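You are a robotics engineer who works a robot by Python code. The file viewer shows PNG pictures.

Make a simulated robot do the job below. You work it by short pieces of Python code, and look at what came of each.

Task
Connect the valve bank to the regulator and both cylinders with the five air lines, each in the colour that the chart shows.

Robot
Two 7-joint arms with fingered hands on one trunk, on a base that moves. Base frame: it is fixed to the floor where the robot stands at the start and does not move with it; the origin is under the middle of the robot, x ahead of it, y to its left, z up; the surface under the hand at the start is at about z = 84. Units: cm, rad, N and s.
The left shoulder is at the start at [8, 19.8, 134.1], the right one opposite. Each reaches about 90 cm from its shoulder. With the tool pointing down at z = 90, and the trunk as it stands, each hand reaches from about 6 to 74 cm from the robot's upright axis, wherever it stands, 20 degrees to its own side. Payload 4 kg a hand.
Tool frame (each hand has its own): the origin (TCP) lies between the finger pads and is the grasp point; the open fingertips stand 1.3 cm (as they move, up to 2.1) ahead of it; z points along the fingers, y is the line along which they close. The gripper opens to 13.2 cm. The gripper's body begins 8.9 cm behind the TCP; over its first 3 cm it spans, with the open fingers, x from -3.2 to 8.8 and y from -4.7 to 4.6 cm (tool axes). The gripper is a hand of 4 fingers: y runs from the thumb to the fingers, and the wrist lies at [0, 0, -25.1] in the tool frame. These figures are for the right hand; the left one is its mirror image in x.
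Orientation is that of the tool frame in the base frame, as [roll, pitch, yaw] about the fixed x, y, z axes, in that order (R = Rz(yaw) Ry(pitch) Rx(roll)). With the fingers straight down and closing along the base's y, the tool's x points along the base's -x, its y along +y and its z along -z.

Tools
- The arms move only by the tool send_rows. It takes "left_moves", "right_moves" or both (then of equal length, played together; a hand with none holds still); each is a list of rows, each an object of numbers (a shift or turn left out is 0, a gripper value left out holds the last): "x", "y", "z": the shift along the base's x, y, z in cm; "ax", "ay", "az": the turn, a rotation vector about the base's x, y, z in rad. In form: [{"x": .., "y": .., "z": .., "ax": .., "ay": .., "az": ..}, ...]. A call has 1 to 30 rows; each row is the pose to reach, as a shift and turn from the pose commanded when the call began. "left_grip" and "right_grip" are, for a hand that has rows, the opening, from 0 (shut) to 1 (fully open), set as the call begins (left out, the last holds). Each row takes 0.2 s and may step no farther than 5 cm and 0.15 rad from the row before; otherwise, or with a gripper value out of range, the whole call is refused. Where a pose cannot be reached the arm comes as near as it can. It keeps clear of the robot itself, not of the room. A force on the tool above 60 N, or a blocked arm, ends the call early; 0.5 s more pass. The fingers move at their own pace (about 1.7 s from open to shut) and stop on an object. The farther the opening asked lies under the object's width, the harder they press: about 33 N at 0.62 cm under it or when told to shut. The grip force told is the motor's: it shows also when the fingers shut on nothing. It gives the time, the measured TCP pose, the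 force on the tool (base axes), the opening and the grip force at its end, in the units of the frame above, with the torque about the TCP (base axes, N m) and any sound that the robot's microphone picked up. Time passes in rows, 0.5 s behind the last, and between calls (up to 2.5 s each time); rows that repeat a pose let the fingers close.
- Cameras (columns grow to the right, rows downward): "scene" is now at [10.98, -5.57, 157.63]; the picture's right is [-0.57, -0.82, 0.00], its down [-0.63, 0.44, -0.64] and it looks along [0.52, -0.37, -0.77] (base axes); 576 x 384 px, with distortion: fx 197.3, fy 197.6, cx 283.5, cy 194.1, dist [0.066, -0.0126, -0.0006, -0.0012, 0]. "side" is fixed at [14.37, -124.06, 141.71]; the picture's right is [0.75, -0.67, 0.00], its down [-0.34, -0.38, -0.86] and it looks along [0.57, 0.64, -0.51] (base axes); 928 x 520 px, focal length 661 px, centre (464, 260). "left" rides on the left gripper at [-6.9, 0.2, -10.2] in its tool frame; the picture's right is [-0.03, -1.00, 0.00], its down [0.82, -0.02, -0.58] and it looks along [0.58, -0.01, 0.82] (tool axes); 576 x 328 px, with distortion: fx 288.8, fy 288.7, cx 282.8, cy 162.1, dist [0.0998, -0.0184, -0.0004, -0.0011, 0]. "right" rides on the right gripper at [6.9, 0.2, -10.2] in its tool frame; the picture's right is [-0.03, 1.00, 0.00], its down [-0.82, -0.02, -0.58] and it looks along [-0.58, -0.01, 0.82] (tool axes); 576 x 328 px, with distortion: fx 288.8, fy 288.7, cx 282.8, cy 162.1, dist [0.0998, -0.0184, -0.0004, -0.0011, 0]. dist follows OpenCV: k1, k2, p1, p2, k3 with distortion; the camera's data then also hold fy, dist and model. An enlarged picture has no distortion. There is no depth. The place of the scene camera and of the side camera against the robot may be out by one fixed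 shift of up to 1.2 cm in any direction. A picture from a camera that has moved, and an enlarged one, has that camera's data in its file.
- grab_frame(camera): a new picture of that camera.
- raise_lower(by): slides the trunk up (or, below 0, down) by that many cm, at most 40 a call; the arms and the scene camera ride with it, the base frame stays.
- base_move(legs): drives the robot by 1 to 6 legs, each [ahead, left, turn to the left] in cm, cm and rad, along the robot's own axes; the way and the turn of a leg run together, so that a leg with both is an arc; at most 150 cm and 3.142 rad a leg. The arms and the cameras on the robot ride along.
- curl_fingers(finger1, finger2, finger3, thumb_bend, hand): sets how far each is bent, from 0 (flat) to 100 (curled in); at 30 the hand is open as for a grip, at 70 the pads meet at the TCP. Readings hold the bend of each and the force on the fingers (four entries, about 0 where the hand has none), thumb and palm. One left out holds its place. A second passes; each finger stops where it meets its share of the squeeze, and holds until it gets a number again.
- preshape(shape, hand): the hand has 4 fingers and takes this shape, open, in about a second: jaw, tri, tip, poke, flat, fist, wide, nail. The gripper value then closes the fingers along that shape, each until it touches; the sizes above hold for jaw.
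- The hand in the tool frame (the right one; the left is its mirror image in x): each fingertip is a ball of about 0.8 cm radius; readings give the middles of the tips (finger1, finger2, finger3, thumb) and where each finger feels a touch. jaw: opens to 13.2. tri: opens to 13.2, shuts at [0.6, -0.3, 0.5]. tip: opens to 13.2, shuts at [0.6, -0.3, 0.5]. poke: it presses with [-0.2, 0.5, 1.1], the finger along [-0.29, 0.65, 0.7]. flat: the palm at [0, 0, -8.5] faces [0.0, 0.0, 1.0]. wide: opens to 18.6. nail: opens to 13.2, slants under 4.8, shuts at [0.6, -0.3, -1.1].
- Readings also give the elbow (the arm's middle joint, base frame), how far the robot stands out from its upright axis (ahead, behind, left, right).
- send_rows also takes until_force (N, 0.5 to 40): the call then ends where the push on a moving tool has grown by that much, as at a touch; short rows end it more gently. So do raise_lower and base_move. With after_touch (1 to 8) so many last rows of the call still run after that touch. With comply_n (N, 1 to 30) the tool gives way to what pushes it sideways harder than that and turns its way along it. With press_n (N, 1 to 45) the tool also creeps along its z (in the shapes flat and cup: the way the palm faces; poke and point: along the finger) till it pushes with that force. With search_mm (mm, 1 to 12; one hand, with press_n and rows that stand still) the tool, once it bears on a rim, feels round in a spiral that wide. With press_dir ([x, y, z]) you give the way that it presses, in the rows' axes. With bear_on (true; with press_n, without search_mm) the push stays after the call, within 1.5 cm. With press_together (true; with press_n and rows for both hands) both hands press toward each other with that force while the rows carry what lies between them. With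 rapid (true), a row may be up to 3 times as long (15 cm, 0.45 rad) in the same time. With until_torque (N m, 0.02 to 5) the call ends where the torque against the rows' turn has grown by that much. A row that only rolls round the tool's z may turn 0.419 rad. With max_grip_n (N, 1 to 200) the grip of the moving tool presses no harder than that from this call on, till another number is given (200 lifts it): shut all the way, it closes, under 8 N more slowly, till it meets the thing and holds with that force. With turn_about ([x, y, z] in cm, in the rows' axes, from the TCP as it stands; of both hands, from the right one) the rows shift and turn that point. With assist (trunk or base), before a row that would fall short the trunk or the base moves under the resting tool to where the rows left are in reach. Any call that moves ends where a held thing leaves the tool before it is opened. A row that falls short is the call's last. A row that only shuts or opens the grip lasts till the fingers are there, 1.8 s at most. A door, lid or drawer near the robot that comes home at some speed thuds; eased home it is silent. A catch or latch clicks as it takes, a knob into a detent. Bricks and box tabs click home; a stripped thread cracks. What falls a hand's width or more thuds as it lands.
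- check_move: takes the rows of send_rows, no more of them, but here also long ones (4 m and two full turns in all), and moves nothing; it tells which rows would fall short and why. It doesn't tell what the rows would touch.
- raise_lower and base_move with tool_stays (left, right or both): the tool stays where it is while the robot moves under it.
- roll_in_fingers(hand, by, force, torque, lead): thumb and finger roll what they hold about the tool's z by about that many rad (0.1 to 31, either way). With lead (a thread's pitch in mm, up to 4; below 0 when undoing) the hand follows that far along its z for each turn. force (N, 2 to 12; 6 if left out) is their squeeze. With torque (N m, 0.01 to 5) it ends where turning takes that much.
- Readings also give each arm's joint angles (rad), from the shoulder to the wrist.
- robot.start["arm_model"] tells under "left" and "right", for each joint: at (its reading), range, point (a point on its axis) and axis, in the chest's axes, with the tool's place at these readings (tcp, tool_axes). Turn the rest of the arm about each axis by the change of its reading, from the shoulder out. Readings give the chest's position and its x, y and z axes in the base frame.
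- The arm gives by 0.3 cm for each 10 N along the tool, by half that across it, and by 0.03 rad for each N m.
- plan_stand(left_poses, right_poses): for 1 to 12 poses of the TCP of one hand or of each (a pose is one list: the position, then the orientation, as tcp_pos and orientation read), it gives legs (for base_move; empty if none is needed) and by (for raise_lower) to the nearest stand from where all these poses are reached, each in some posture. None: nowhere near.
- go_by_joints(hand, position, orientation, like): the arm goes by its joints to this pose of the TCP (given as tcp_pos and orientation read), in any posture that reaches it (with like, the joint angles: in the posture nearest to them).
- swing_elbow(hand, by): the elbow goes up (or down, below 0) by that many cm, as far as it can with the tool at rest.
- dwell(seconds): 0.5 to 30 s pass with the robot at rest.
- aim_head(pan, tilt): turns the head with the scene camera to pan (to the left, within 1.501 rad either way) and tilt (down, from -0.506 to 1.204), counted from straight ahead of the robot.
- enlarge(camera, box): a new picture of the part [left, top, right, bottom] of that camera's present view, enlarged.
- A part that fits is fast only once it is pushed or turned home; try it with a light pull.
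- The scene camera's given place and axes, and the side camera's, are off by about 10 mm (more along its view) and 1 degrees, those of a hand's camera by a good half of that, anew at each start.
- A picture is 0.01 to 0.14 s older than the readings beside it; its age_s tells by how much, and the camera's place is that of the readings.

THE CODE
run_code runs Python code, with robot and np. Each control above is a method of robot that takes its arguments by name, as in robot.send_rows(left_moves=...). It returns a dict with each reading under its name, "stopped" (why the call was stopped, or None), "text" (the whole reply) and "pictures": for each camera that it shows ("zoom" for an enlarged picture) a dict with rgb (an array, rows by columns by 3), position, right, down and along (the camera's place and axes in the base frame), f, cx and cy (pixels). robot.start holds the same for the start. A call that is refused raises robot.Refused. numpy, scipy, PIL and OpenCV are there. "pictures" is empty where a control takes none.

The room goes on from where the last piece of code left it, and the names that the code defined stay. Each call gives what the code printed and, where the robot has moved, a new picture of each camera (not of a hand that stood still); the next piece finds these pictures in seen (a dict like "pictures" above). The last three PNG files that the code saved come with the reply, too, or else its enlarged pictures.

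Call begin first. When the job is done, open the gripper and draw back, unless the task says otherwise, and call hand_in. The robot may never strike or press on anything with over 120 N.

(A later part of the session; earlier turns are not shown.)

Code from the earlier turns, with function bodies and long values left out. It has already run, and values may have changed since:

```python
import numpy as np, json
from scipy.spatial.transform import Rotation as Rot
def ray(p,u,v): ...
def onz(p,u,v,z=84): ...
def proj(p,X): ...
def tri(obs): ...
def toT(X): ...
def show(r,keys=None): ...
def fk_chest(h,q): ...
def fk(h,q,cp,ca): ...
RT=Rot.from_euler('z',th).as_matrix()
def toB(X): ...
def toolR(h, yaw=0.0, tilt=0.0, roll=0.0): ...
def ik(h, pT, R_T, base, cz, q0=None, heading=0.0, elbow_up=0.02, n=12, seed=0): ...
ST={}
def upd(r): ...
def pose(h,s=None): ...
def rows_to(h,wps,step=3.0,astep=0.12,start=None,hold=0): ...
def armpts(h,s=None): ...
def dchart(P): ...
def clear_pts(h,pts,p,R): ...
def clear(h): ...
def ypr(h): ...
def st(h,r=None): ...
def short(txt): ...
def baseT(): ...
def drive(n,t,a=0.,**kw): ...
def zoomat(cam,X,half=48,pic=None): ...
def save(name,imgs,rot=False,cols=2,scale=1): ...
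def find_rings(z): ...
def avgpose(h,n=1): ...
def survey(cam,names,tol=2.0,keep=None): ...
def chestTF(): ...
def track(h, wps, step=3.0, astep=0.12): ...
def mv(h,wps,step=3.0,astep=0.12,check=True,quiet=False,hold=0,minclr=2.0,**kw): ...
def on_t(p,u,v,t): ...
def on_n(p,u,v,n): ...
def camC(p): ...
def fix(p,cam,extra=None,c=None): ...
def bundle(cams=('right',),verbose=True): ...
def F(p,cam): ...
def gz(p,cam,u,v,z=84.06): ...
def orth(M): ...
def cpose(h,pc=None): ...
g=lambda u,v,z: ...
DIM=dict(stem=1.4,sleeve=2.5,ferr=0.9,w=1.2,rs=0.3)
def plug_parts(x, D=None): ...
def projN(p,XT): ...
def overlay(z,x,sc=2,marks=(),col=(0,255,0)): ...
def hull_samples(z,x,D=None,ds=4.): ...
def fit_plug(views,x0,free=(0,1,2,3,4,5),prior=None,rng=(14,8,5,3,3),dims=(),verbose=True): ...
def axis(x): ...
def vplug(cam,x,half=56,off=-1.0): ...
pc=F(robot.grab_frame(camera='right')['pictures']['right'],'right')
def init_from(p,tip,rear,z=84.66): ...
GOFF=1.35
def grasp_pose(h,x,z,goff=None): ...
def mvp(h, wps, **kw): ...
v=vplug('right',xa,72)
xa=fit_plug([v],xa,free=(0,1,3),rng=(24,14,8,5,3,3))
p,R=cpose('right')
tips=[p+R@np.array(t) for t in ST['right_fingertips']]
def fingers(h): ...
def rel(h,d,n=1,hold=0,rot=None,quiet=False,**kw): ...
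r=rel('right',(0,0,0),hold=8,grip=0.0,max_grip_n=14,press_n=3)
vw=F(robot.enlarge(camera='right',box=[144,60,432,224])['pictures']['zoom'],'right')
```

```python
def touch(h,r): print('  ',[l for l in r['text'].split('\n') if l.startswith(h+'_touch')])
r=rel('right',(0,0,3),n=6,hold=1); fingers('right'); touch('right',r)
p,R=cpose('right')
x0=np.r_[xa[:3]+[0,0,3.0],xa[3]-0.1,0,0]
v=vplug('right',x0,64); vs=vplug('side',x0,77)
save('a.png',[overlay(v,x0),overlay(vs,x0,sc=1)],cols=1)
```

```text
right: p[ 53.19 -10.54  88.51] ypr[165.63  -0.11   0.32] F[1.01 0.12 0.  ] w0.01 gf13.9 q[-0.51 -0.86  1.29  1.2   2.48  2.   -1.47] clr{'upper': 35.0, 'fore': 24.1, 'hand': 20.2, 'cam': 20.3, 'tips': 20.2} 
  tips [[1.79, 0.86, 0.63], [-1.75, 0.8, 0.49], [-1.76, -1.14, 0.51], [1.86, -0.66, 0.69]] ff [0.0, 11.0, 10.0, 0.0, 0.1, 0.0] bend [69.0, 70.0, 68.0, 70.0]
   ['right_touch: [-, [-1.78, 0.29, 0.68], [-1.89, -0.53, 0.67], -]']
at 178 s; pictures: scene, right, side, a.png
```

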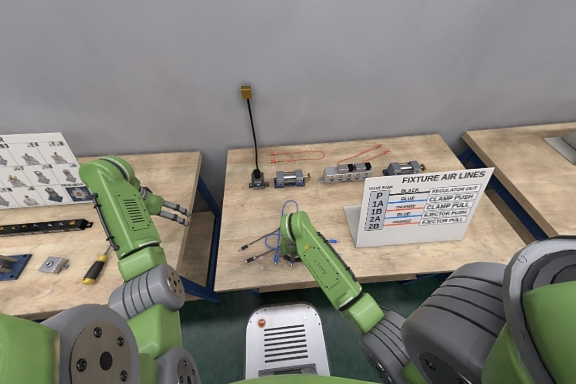

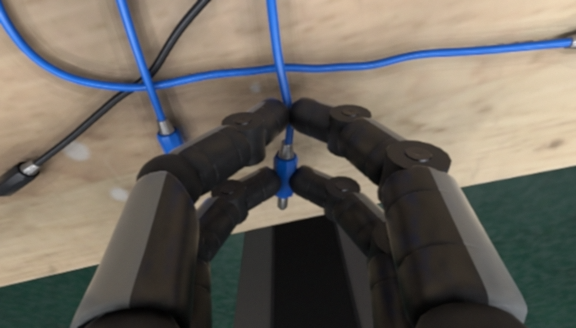

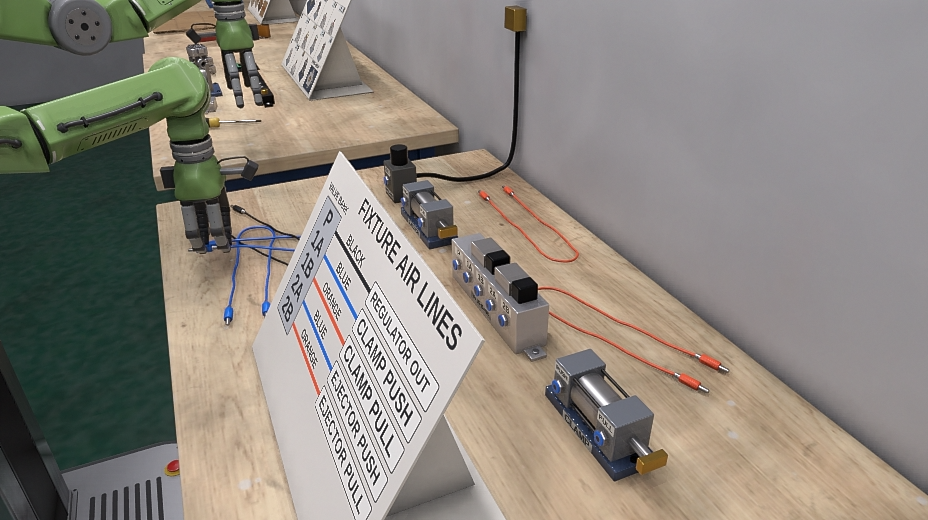

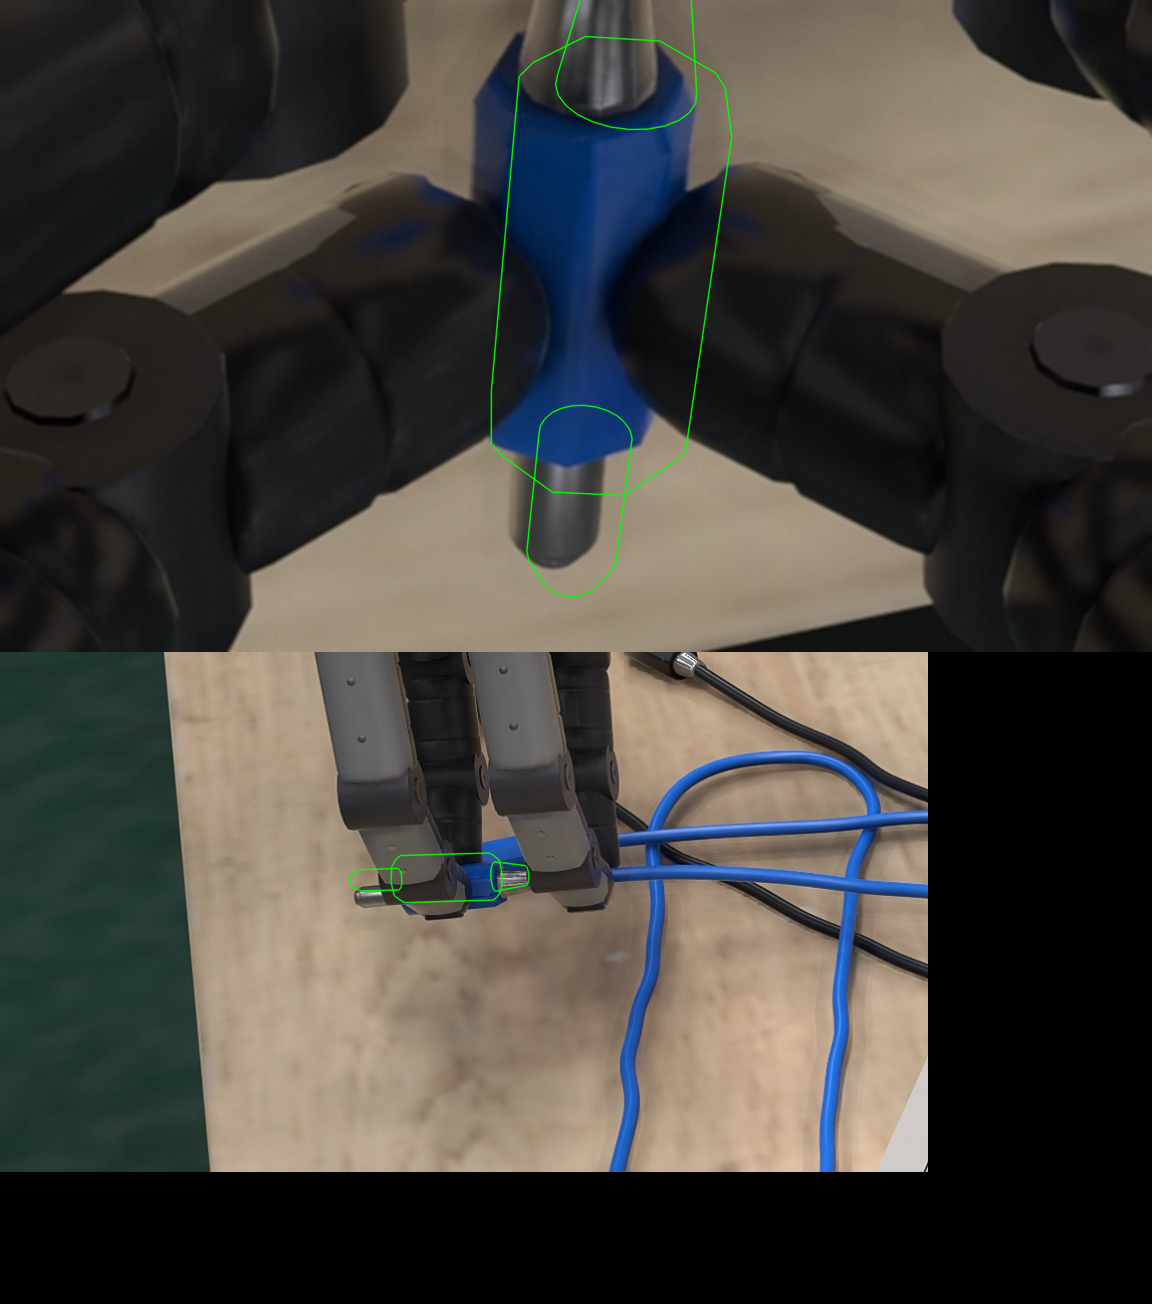

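```python
r=rel('right',(0,0,-3.1),n=10,until_force=2.5)
r=rel('right',(0,0,0),hold=3,grip=0.2)
r=rel('right',(0,0,3),n=3)
r=upd(robot.preshape(shape='nail',hand='right')); fingers('right')
r=rel('right',(0,0,0),hold=0,grip=0.19); fingers('right')
v=vplug('right',xa,72); xa=fit_plug([v],xa,free=(0,1,3),rng=(30,24,14,8,5,3,3))
vs=F(zoomat('side',pose('right')[0],77),'side')
save('a.png',[overlay(v,xa),vs],cols=1)
```

```text
right: p[ 53.32 -10.42  85.77] ypr[165.63   0.     0.32] F[-0.51 -0.06  0.8 ] w0.01 gf8.1 q[-0.5  -0.81  1.21  1.17  2.52  1.91 -1.43] clr{'upper': 34.5, 'fore': 23.4, 'hand': 19.9, 'cam': 20.3, 'tips': 20.2} STOP stopped in row 10 (right hand): the force on the tool changed by as much as was asked; the commanded pose now lies on the row's line, as far along as the tool got
right: p[ 53.32 -10.42  85.76] ypr[165.63  -0.11   0.32] F[-1.27 -0.62 -0.1 ] w2.81 gf0.0 q[-0.5  -0.81  1.21  1.17  2.52  1.91 -1.43] clr{'upper': 34.5, 'fore': 23.4, 'hand': 19.9, 'cam': 20.3, 'tips': 20.2} 
right: p[ 53.23 -10.42  88.71] ypr[165.69  -0.17   0.32] F[-0.06  0.82 -0.3 ] w2.81 gf0.1 q[-0.51 -0.86  1.29  1.21  2.47  2.01 -1.47] clr{'upper': 35.1, 'fore': 24.2, 'hand': 20.3, 'cam': 20.4, 'tips': 20.3} 
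  tips [[1.84, 7.39, 0.52], [-1.82, 7.23, 0.6], [-1.84, -7.27, 0.61], [1.84, -7.25, 0.6]] ff [0.0, 0.0, 0.0, 0.1, 0.0, 0.1] bend [31.0, 31.0, 31.0, 33.0]
right: p[ 53.24 -10.43  88.68] ypr[165.69  -0.06   0.32] F[ 0.12 -0.7  -0.9 ] w2.41 gf0.0 q[-0.51 -0.86  1.29  1.21  2.47  2.01 -1.48] clr{'upper': 35.0, 'fore': 24.2, 'hand': 20.3, 'cam': 20.4, 'tips': 20.3} 
  tips [[1.85, 1.82, -1.11], [-1.73, 1.86, -1.23], [-1.79, -1.76, -1.17], [1.8, -1.93, -1.11]] ff [0.0, 0.0, 0.1, 0.0, 0.0, 0.0] bend [70.0, 70.0, 70.0, 52.0]
fit [50.4  -9.72 84.66] [164.97   0.     0.  ] n 134 med 0.49 {}
at 186 s; pictures: scene, right, side, a.png
```

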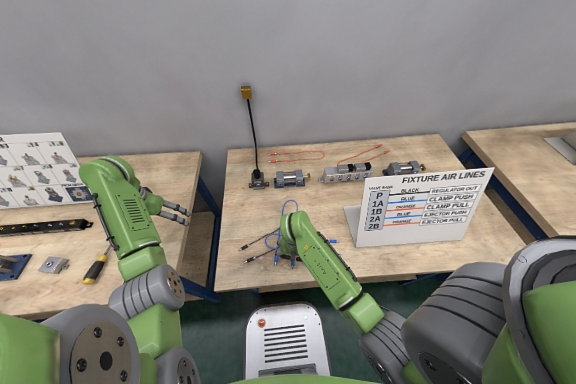

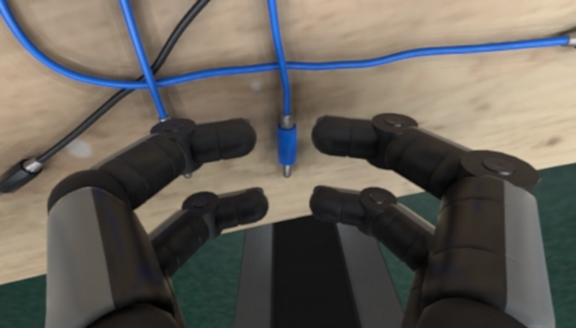

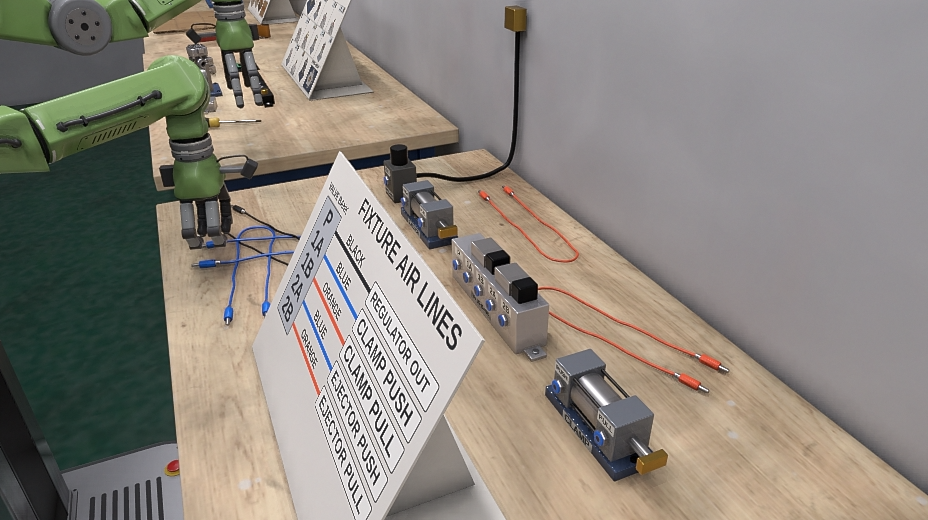

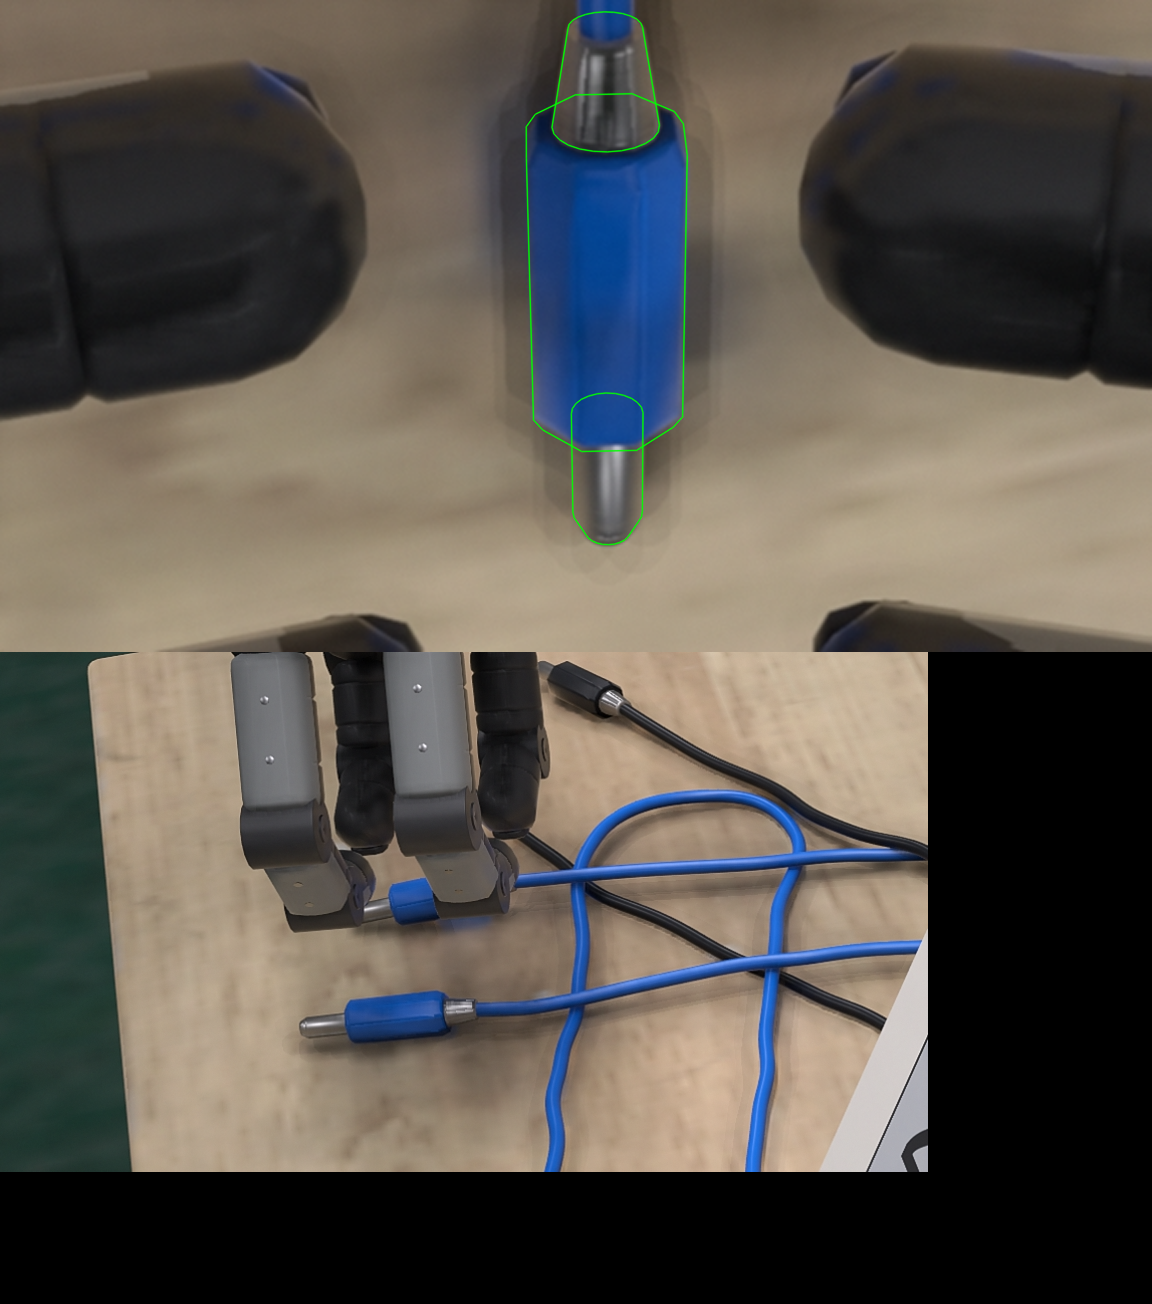

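```python
r=mvp('right',[grasp_pose('right',xa,85.0)],hold=2); print(cpose('right')[0],grasp_pose('right',xa,85)[0])
r=rel('right',(0,0,-1.6),n=11,until_force=2.5); fingers('right'); touch('right',r); print(cpose('right')[0])
r=rel('right',(0,0,0),hold=8,grip=0.0,max_grip_n=8,press_n=3); fingers('right'); touch('right',r); print(cpose('right')[0])
vw=F(robot.enlarge(camera='right',box=[144,90,432,254])['pictures']['zoom'],'right')
r=rel('right',(0,0,3),n=6,hold=1); fingers('right'); touch('right',r)
x0=np.r_[xa[:3]+[0,0,3.0],xa[3],0,0]
v=vplug('right',x0,72); vs=vplug('side',x0,77)
save('a.png',[overlay(vw,xa)],cols=1)
save('b.png',[overlay(v,x0),overlay(vs,x0,sc=1)],cols=1)
```

```text
right: p[ 53.24 -10.56  84.93] ypr[165.11  -0.06  -0.09] F[0.03 0.22 0.6 ] w2.49 gf0.2 q[-0.5  -0.8   1.18  1.18  2.54  1.89 -1.41] clr{'upper': 34.5, 'fore': 23.0, 'hand': 19.7, 'cam': 20.0, 'tips': 20.0} 
[ 53.31 -10.59  85.  ] [ 53.45 -10.54  85.  ]
right: p[ 53.23 -10.74  83.8 ] ypr[165.11  -0.06  -0.09] F[-0.03 -0.22  1.4 ] w2.47 gf0.0 q[-0.49 -0.77  1.14  1.16  2.56  1.85 -1.4 ] clr{'upper': 34.2, 'fore': 22.7, 'hand': 19.4, 'cam': 19.8, 'tips': 19.8} STOP stopped in row 11 (right hand): the force on the tool changed by as much as was asked; the commanded pose now lies on the row's line, as far along as the tool got
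  tips [[1.81, 2.0, -1.07], [-1.71, 2.06, -1.09], [-1.83, -2.03, -1.08], [1.84, -2.07, -1.09]] ff [1.0, 0.2, 0.0, 0.0, 0.2, 0.0] bend [68.0, 68.0, 68.0, 52.0]
   ['right_touch: [[1.84, 1.72, -0.3], -, -, -]']
[ 53.24 -10.64  83.69]
right: p[ 53.25 -10.7   83.8 ] ypr[165.11  -0.17  -0.09] F[0.2  1.01 3.8 ] w0.27 gf8.0 q[-0.5  -0.77  1.14  1.16  2.56  1.84 -1.4 ] clr{'upper': 34.2, 'fore': 22.7, 'hand': 19.4, 'cam': 19.9, 'tips': 19.9} 
  tips [[1.75, 0.67, -1.17], [-1.76, 1.17, -1.16], [-1.8, -1.22, -1.1], [1.73, -0.79, -1.1]] ff [2.2, 6.0, 6.5, 0.1, 1.3, 0.1] bend [75.0, 73.0, 73.0, 61.0]
   ['right_touch: [[1.84, 0.65, -0.28], [-1.92, 0.59, -1.1], [-1.71, -0.6, -1.13], [1.74, -0.86, -0.29]]']
[ 53.25 -10.61  83.69]
right: p[ 53.39 -10.6   86.59] ypr[165.11  -0.06  -0.09] F[ 0.34 -0.41 -0.5 ] w0.28 gf8.0 q[-0.5  -0.82  1.22  1.2   2.51  1.94 -1.44] clr{'upper': 34.7, 'fore': 23.4, 'hand': 19.8, 'cam': 20.0, 'tips': 20.0} 
  tips [[1.75, 0.67, -1.17], [-1.76, 1.17, -1.16], [-1.8, -1.22, -1.1], [1.73, -0.79, -1.1]] ff [0.0, 6.0, 6.4, 0.1, 0.0, 0.0] bend [75.0, 73.0, 73.0, 61.0]
   ['right_touch: [-, [-1.92, 0.6, -1.07], [-1.9, -0.57, -1.06], -]']
at 194 s; pictures: scene, right, side, a.png, b.png
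```

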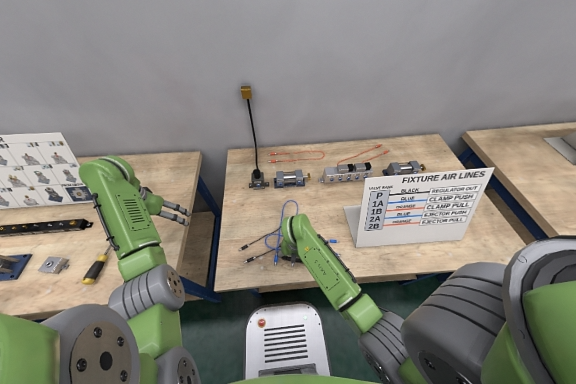

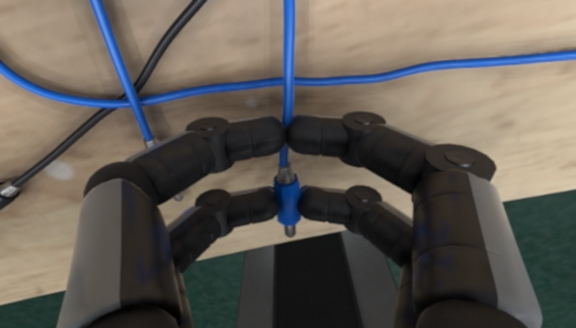

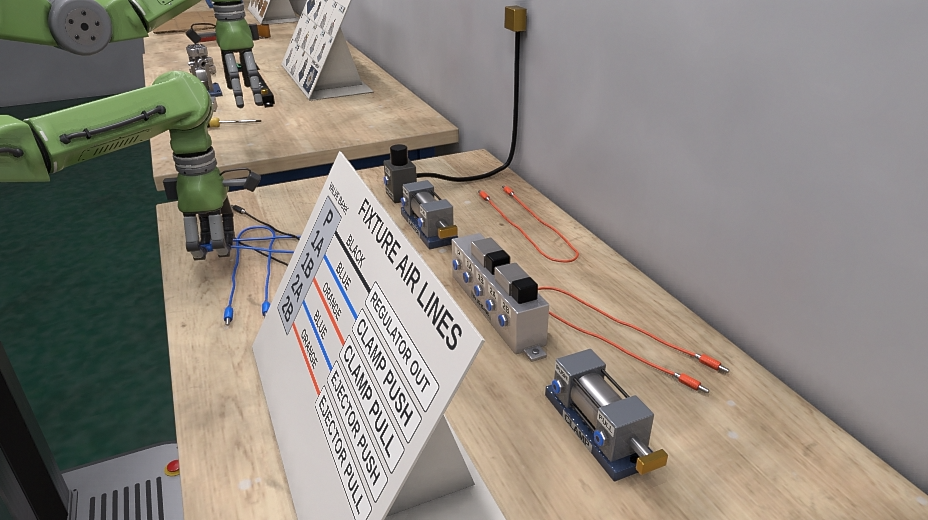

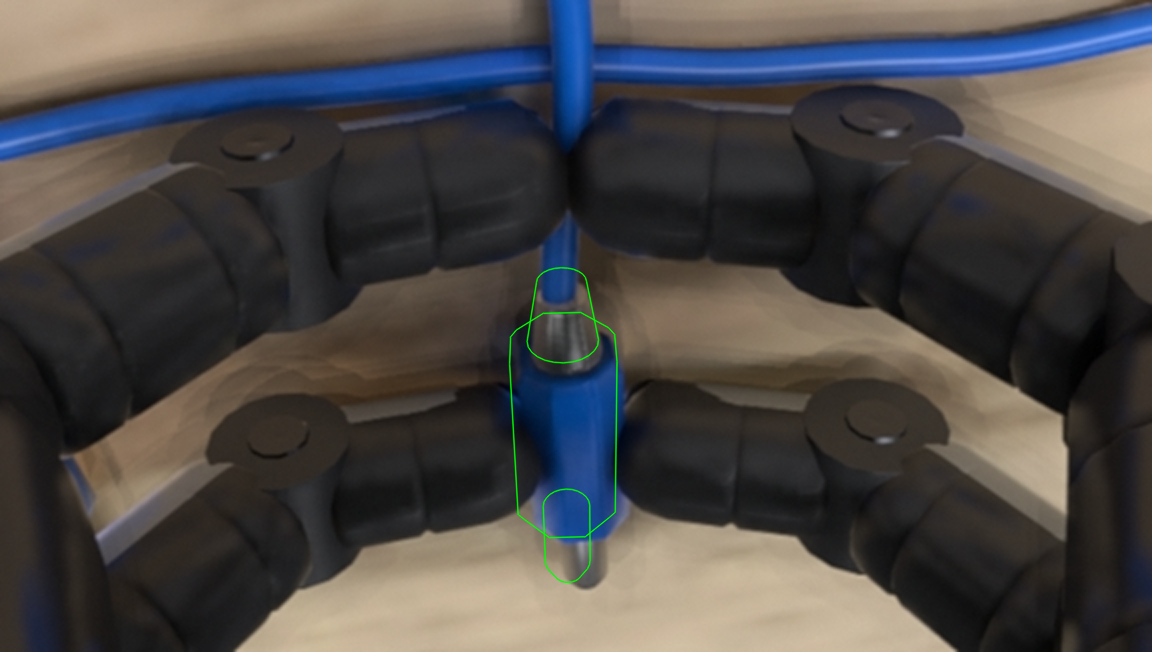

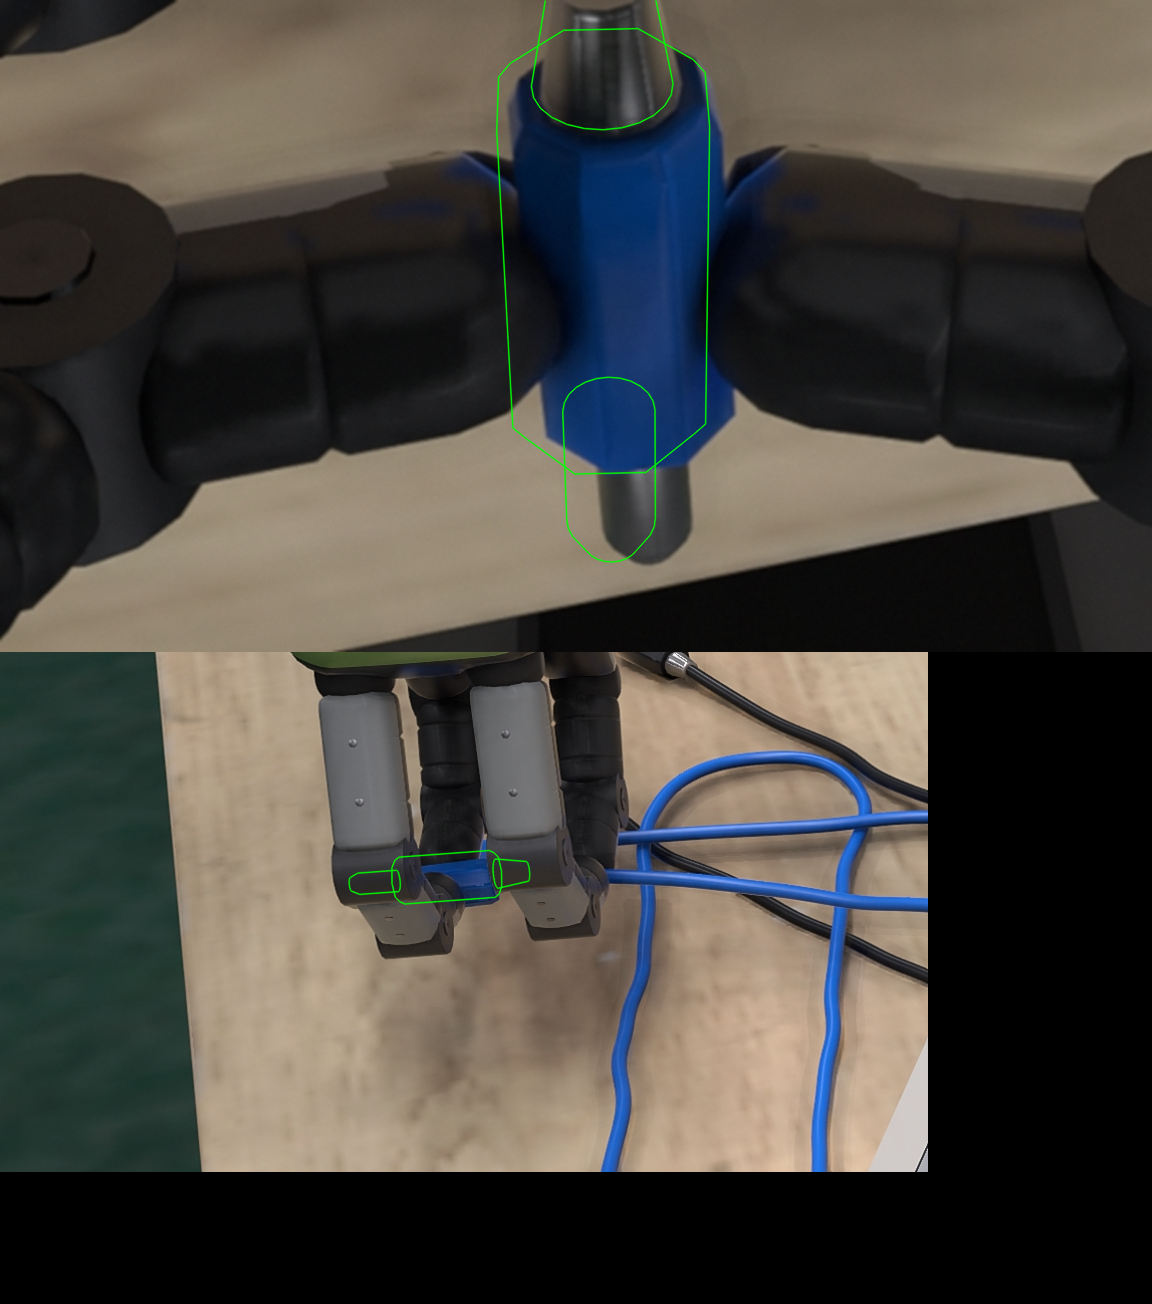

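```python
def to_hand(h,x,pr=None):
    p,R=pr or cpose(h); Rp=Rot.from_euler('ZYX',[x[3],-x[4],x[5]]).as_matrix(); return R.T@(x[:3]-p),R.T@Rp
def from_hand(h,ih,pr=None):
    p,R=pr or cpose(h); e=Rot.from_matrix(R@ih[1]).as_euler('ZYX'); return np.r_[p+R@ih[0],e[0],-e[1],e[2]]
def ihs(h,ih):
    s=-1 if h=='right' else 1; d=ih[1][:,0]
    return f"in hand: front {ih[0]} tip {ih[0]+1.2*d} yawoff {np.degrees(np.arctan2(-s*d[1],s*d[0])):.1f} pitch {np.degrees(-np.arcsin(d[2])):.1f}"
r=rel('right',(0,0,0),hold=3,max_grip_n=15,grip=0.0); fingers('right'); touch('right',r)
x0=np.r_[xa[:3]+[0,-0.1,3.0],xa[3]+0.06,-0.05,0]
v=vplug('right',x0,90,off=-1.3); xh=fit_plug([v],x0,prior=(.3,.3,.15,.2,.2,.3)); IH=to_hand('right',xh); print(ihs('right',IH))
save('a.png',[overlay(v,xh)])
r=mv('right',[((49,-10,92),None),((44,-4,97),None)],step=1.5); fingers('right'); touch('right',r)
```

```text
right: p[ 53.38 -10.6   86.56] ypr[165.11  -0.06  -0.09] F[ 1.04 -0.61 -0.3 ] w0.16 gf14.8 q[-0.5  -0.82  1.22  1.2   2.51  1.94 -1.44] clr{'upper': 34.7, 'fore': 23.4, 'hand': 19.8, 'cam': 20.0, 'tips': 20.0} 
  tips [[1.81, 0.62, -1.11], [-1.76, 1.17, -1.16], [-1.78, -1.16, -1.16], [1.79, -0.7, -1.05]] ff [0.0, 12.3, 12.8, 0.0, 0.0, 0.0] bend [75.0, 74.0, 73.0, 85.0]
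   ['right_touch: [-, [-1.93, 0.55, -1.14], [-1.79, -0.58, -1.09], -]']
fit [50.05 -9.82 87.4 ] [168.18   2.18  -3.88] n 105 med 0.44 {}
in hand: front [-3.43  0.07 -0.7 ] tip [-4.63  0.13 -0.75] yawoff 3.0 pitch 2.1
right: p[43.94 -4.02 97.05] ypr[165.11  -0.17   0.03] F[ 0.44 -0.7  -0.1 ] w0.16 gf15.2 q[-0.92 -1.08  1.45  1.45  2.3   2.3  -1.23] clr{'upper': 36.5, 'fore': 34.6, 'hand': 31.3, 'cam': 30.0, 'tips': 30.2} 
  tips [[1.81, 0.62, -1.11], [-1.76, 1.17, -1.16], [-1.78, -1.13, -1.21], [1.79, -0.7, -1.05]] ff [0.0, 12.2, 12.6, 0.0, 0.0, 0.0] bend [75.0, 74.0, 73.0, 85.0]
   ['right_touch: [-, [-1.88, 0.66, -1.19], [-1.8, -0.55, -1.12], -]']
at 198 s; pictures: scene, right, side, a.png
```

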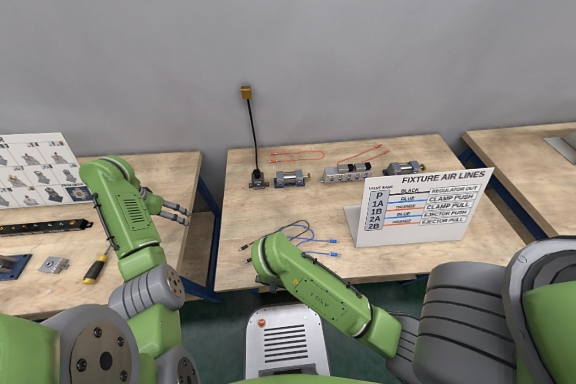

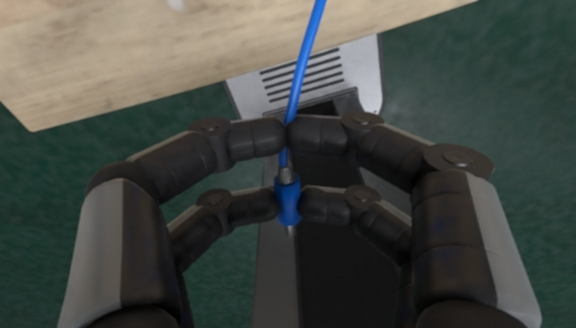

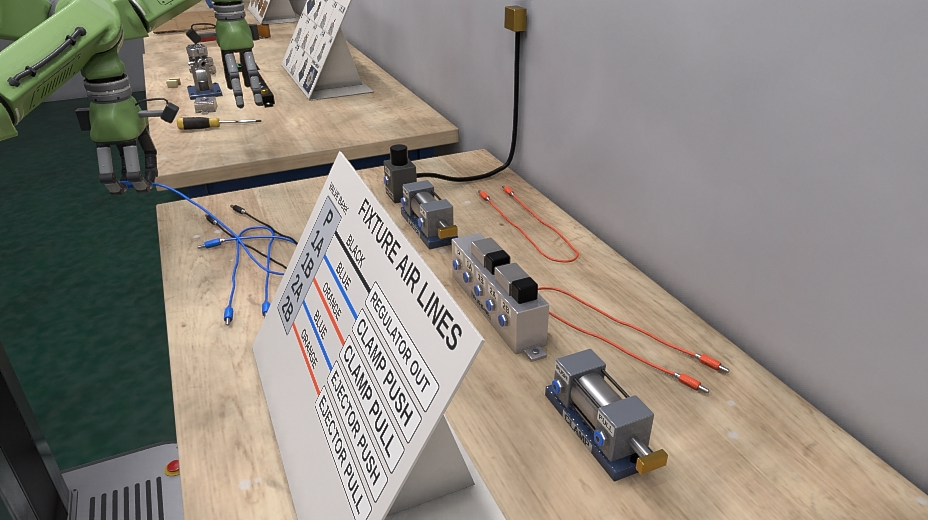

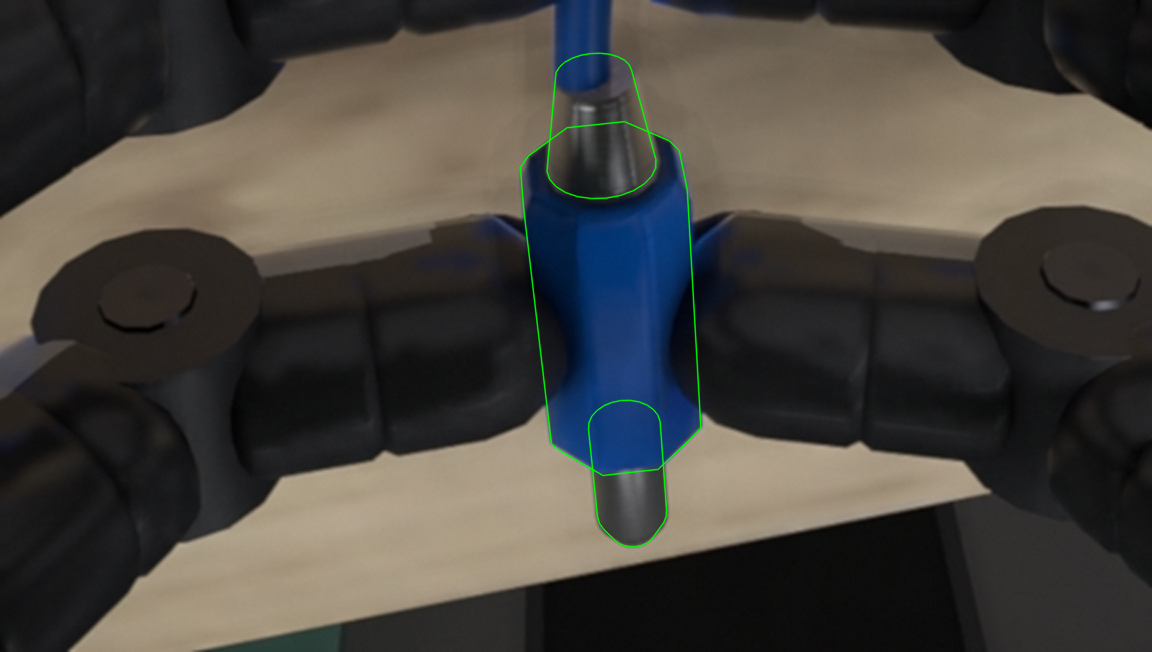

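```python
r=mv('right',[((44,2,100),toolR('right',np.radians(110)))],step=1.5); fingers('right')
a=zoomat('scene',(62,-8,84),80); save('a.png',[a],scale=2)
```

```text
right: p[ 44.11   2.05 100.05] ypr[109.54   0.23  -0.09] F[-0.12  0.38 -0.2 ] w0.16 gf15.4 q[-1.03 -0.78  1.38  1.37  2.09  2.59 -0.36] clr{'upper': 33.8, 'fore': 34.8, 'hand': 37.1, 'cam': 33.4, 'tips': 36.2} 
  tips [[1.81, 0.62, -1.11], [-1.76, 1.17, -1.16], [-1.78, -1.13, -1.21], [1.79, -0.7, -1.05]] ff [0.0, 12.3, 12.7, 0.0, 0.0, 0.1] bend [75.0, 74.0, 73.0, 85.0]
at 200 s; pictures: scene, right, side, a.png
```

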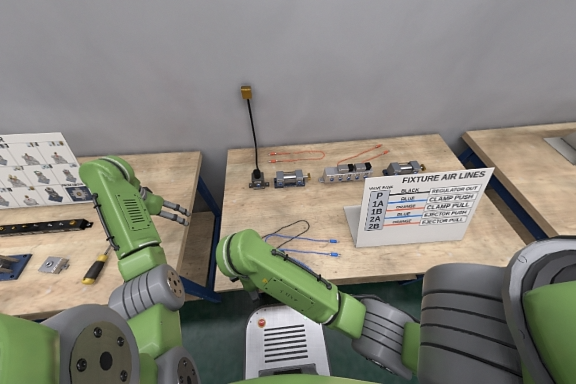

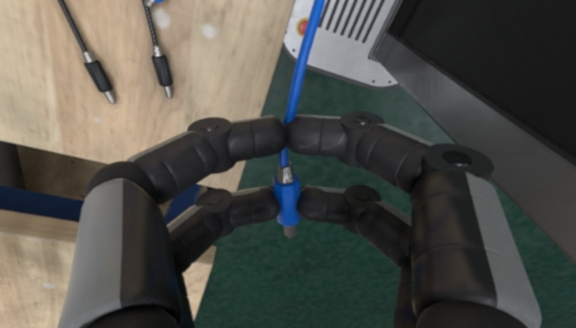

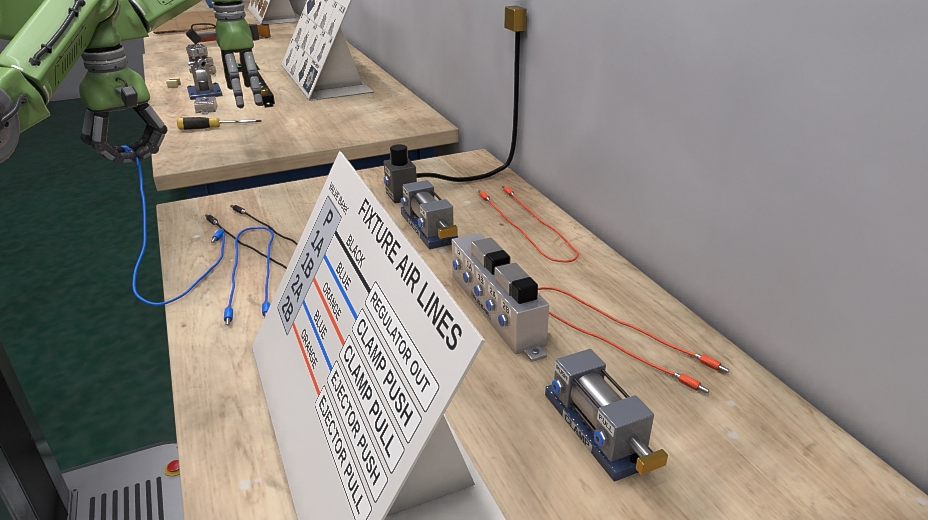

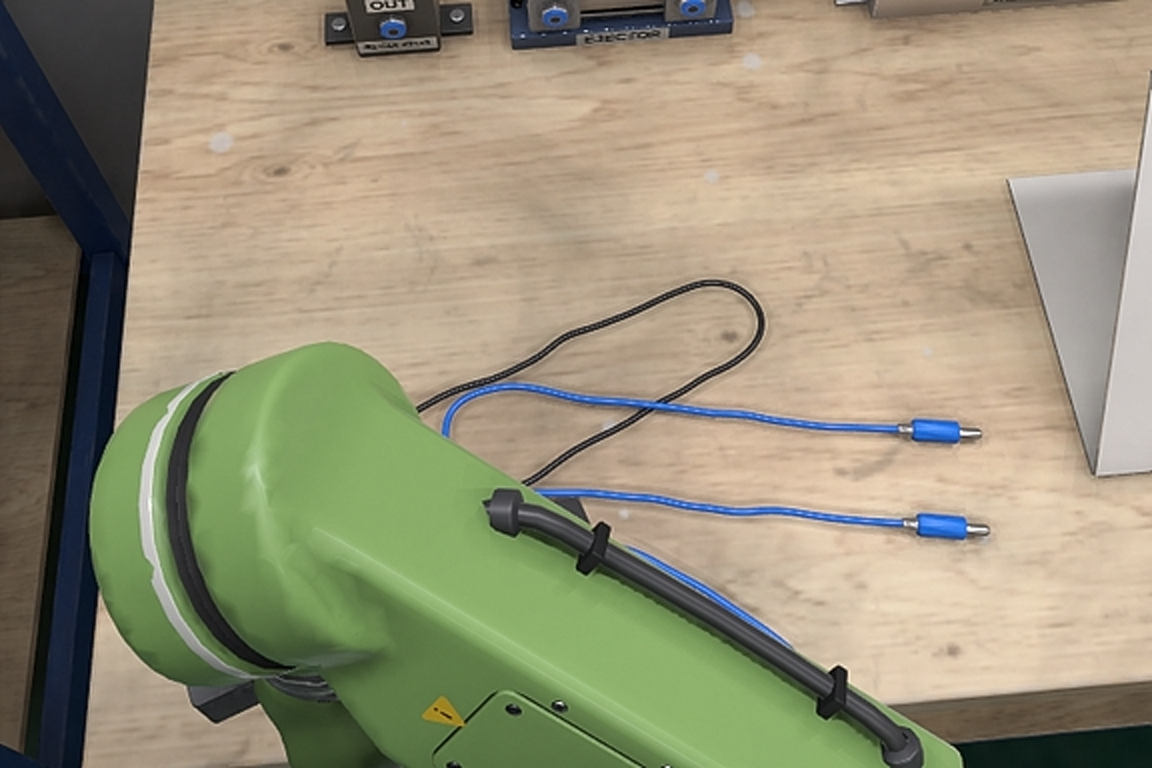

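```python
r=mv('right',[((58,0,97),toolR('right',np.radians(100))),((70,-3,94),toolR('right',np.radians(55)))],step=1.5); fingers('right')
```

```text
right: p[70.02 -2.96 93.93] ypr[54.93 -0.   -0.09] F[-0.48 -0.47 -1.2 ] w0.16 gf15.2 q[-0.47  0.04  0.81  0.97  2.3   2.29  0.25] clr{'upper': 25.2, 'fore': 23.9, 'hand': 26.6, 'cam': 23.4, 'tips': 27.9} 
  tips [[1.81, 0.62, -1.11], [-1.76, 1.17, -1.16], [-1.78, -1.13, -1.21], [1.79, -0.7, -1.05]] ff [0.1, 12.1, 12.7, 0.0, 0.1, 0.1] bend [76.0, 74.0, 73.0, 85.0]
at 205 s; pictures: scene, right, side
```

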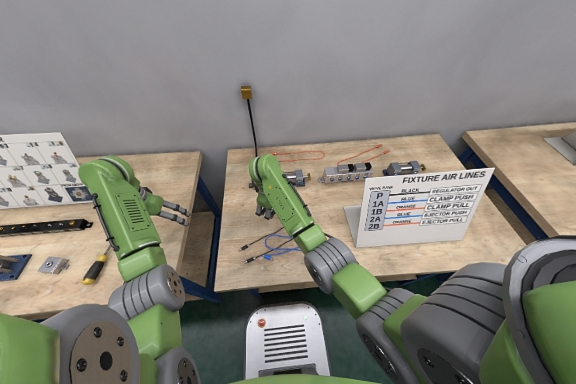

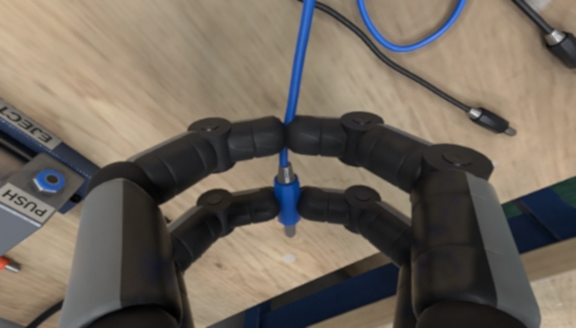

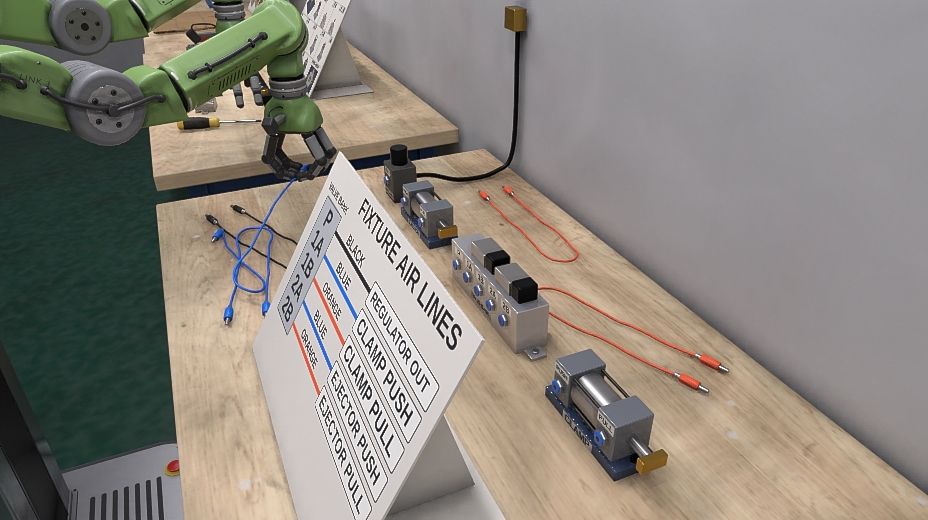

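```python
r=mv('left',[((72,24,98),toolR('left',-np.pi/2,0.3)),((73,14,95),toolR('left',-np.pi/2,0.65))])
x0=from_hand('right',IH)
v=vplug('right',x0,90,off=-1.3); v2=vplug('left',x0,56,off=-1.0)
xh=fit_plug([v],x0,prior=(.3,.3,.15,.2,.2,.3)); print(ihs('right',to_hand('right',xh)))
xh2=fit_plug([v,v2],xh,prior=(.3,.3,.3,.2,.2,.3),rng=(20,14,8,5,3,3)); print(ihs('right',to_hand('right',xh2)))
save('a.png',[overlay(v,xh),overlay(v2,xh),overlay(v,xh2),overlay(v2,xh2)],cols=2,scale=0.75)
```

```text
left: p[73.1  14.   95.04] ypr[-90.17  37.24  -0.03] F[0.57 0.19 0.6 ] w13.1 gf0.0 q[ 0.29  0.1   0.66  0.98  2.88  2.41 -1.06] clr{'upper': 54.1, 'fore': 55.0, 'hand': 49.5, 'cam': 59.8, 'tips': 45.7} 
fit [71.84 -0.22 94.49] [57.82  1.83 -3.4 ] n 104 med 0.4 {}
in hand: front [-3.4   0.07 -0.71] tip [-4.6   0.12 -0.74] yawoff 2.8 pitch 1.7
fit [71.97 -0.02 94.26] [57.93  4.79 -0.93] n 154 med 0.48 {}
in hand: front [-3.64  0.07 -0.48] tip [-4.83  0.13 -0.58] yawoff 2.8 pitch 4.7
at 209 s; pictures: scene, left, side, a.png
```

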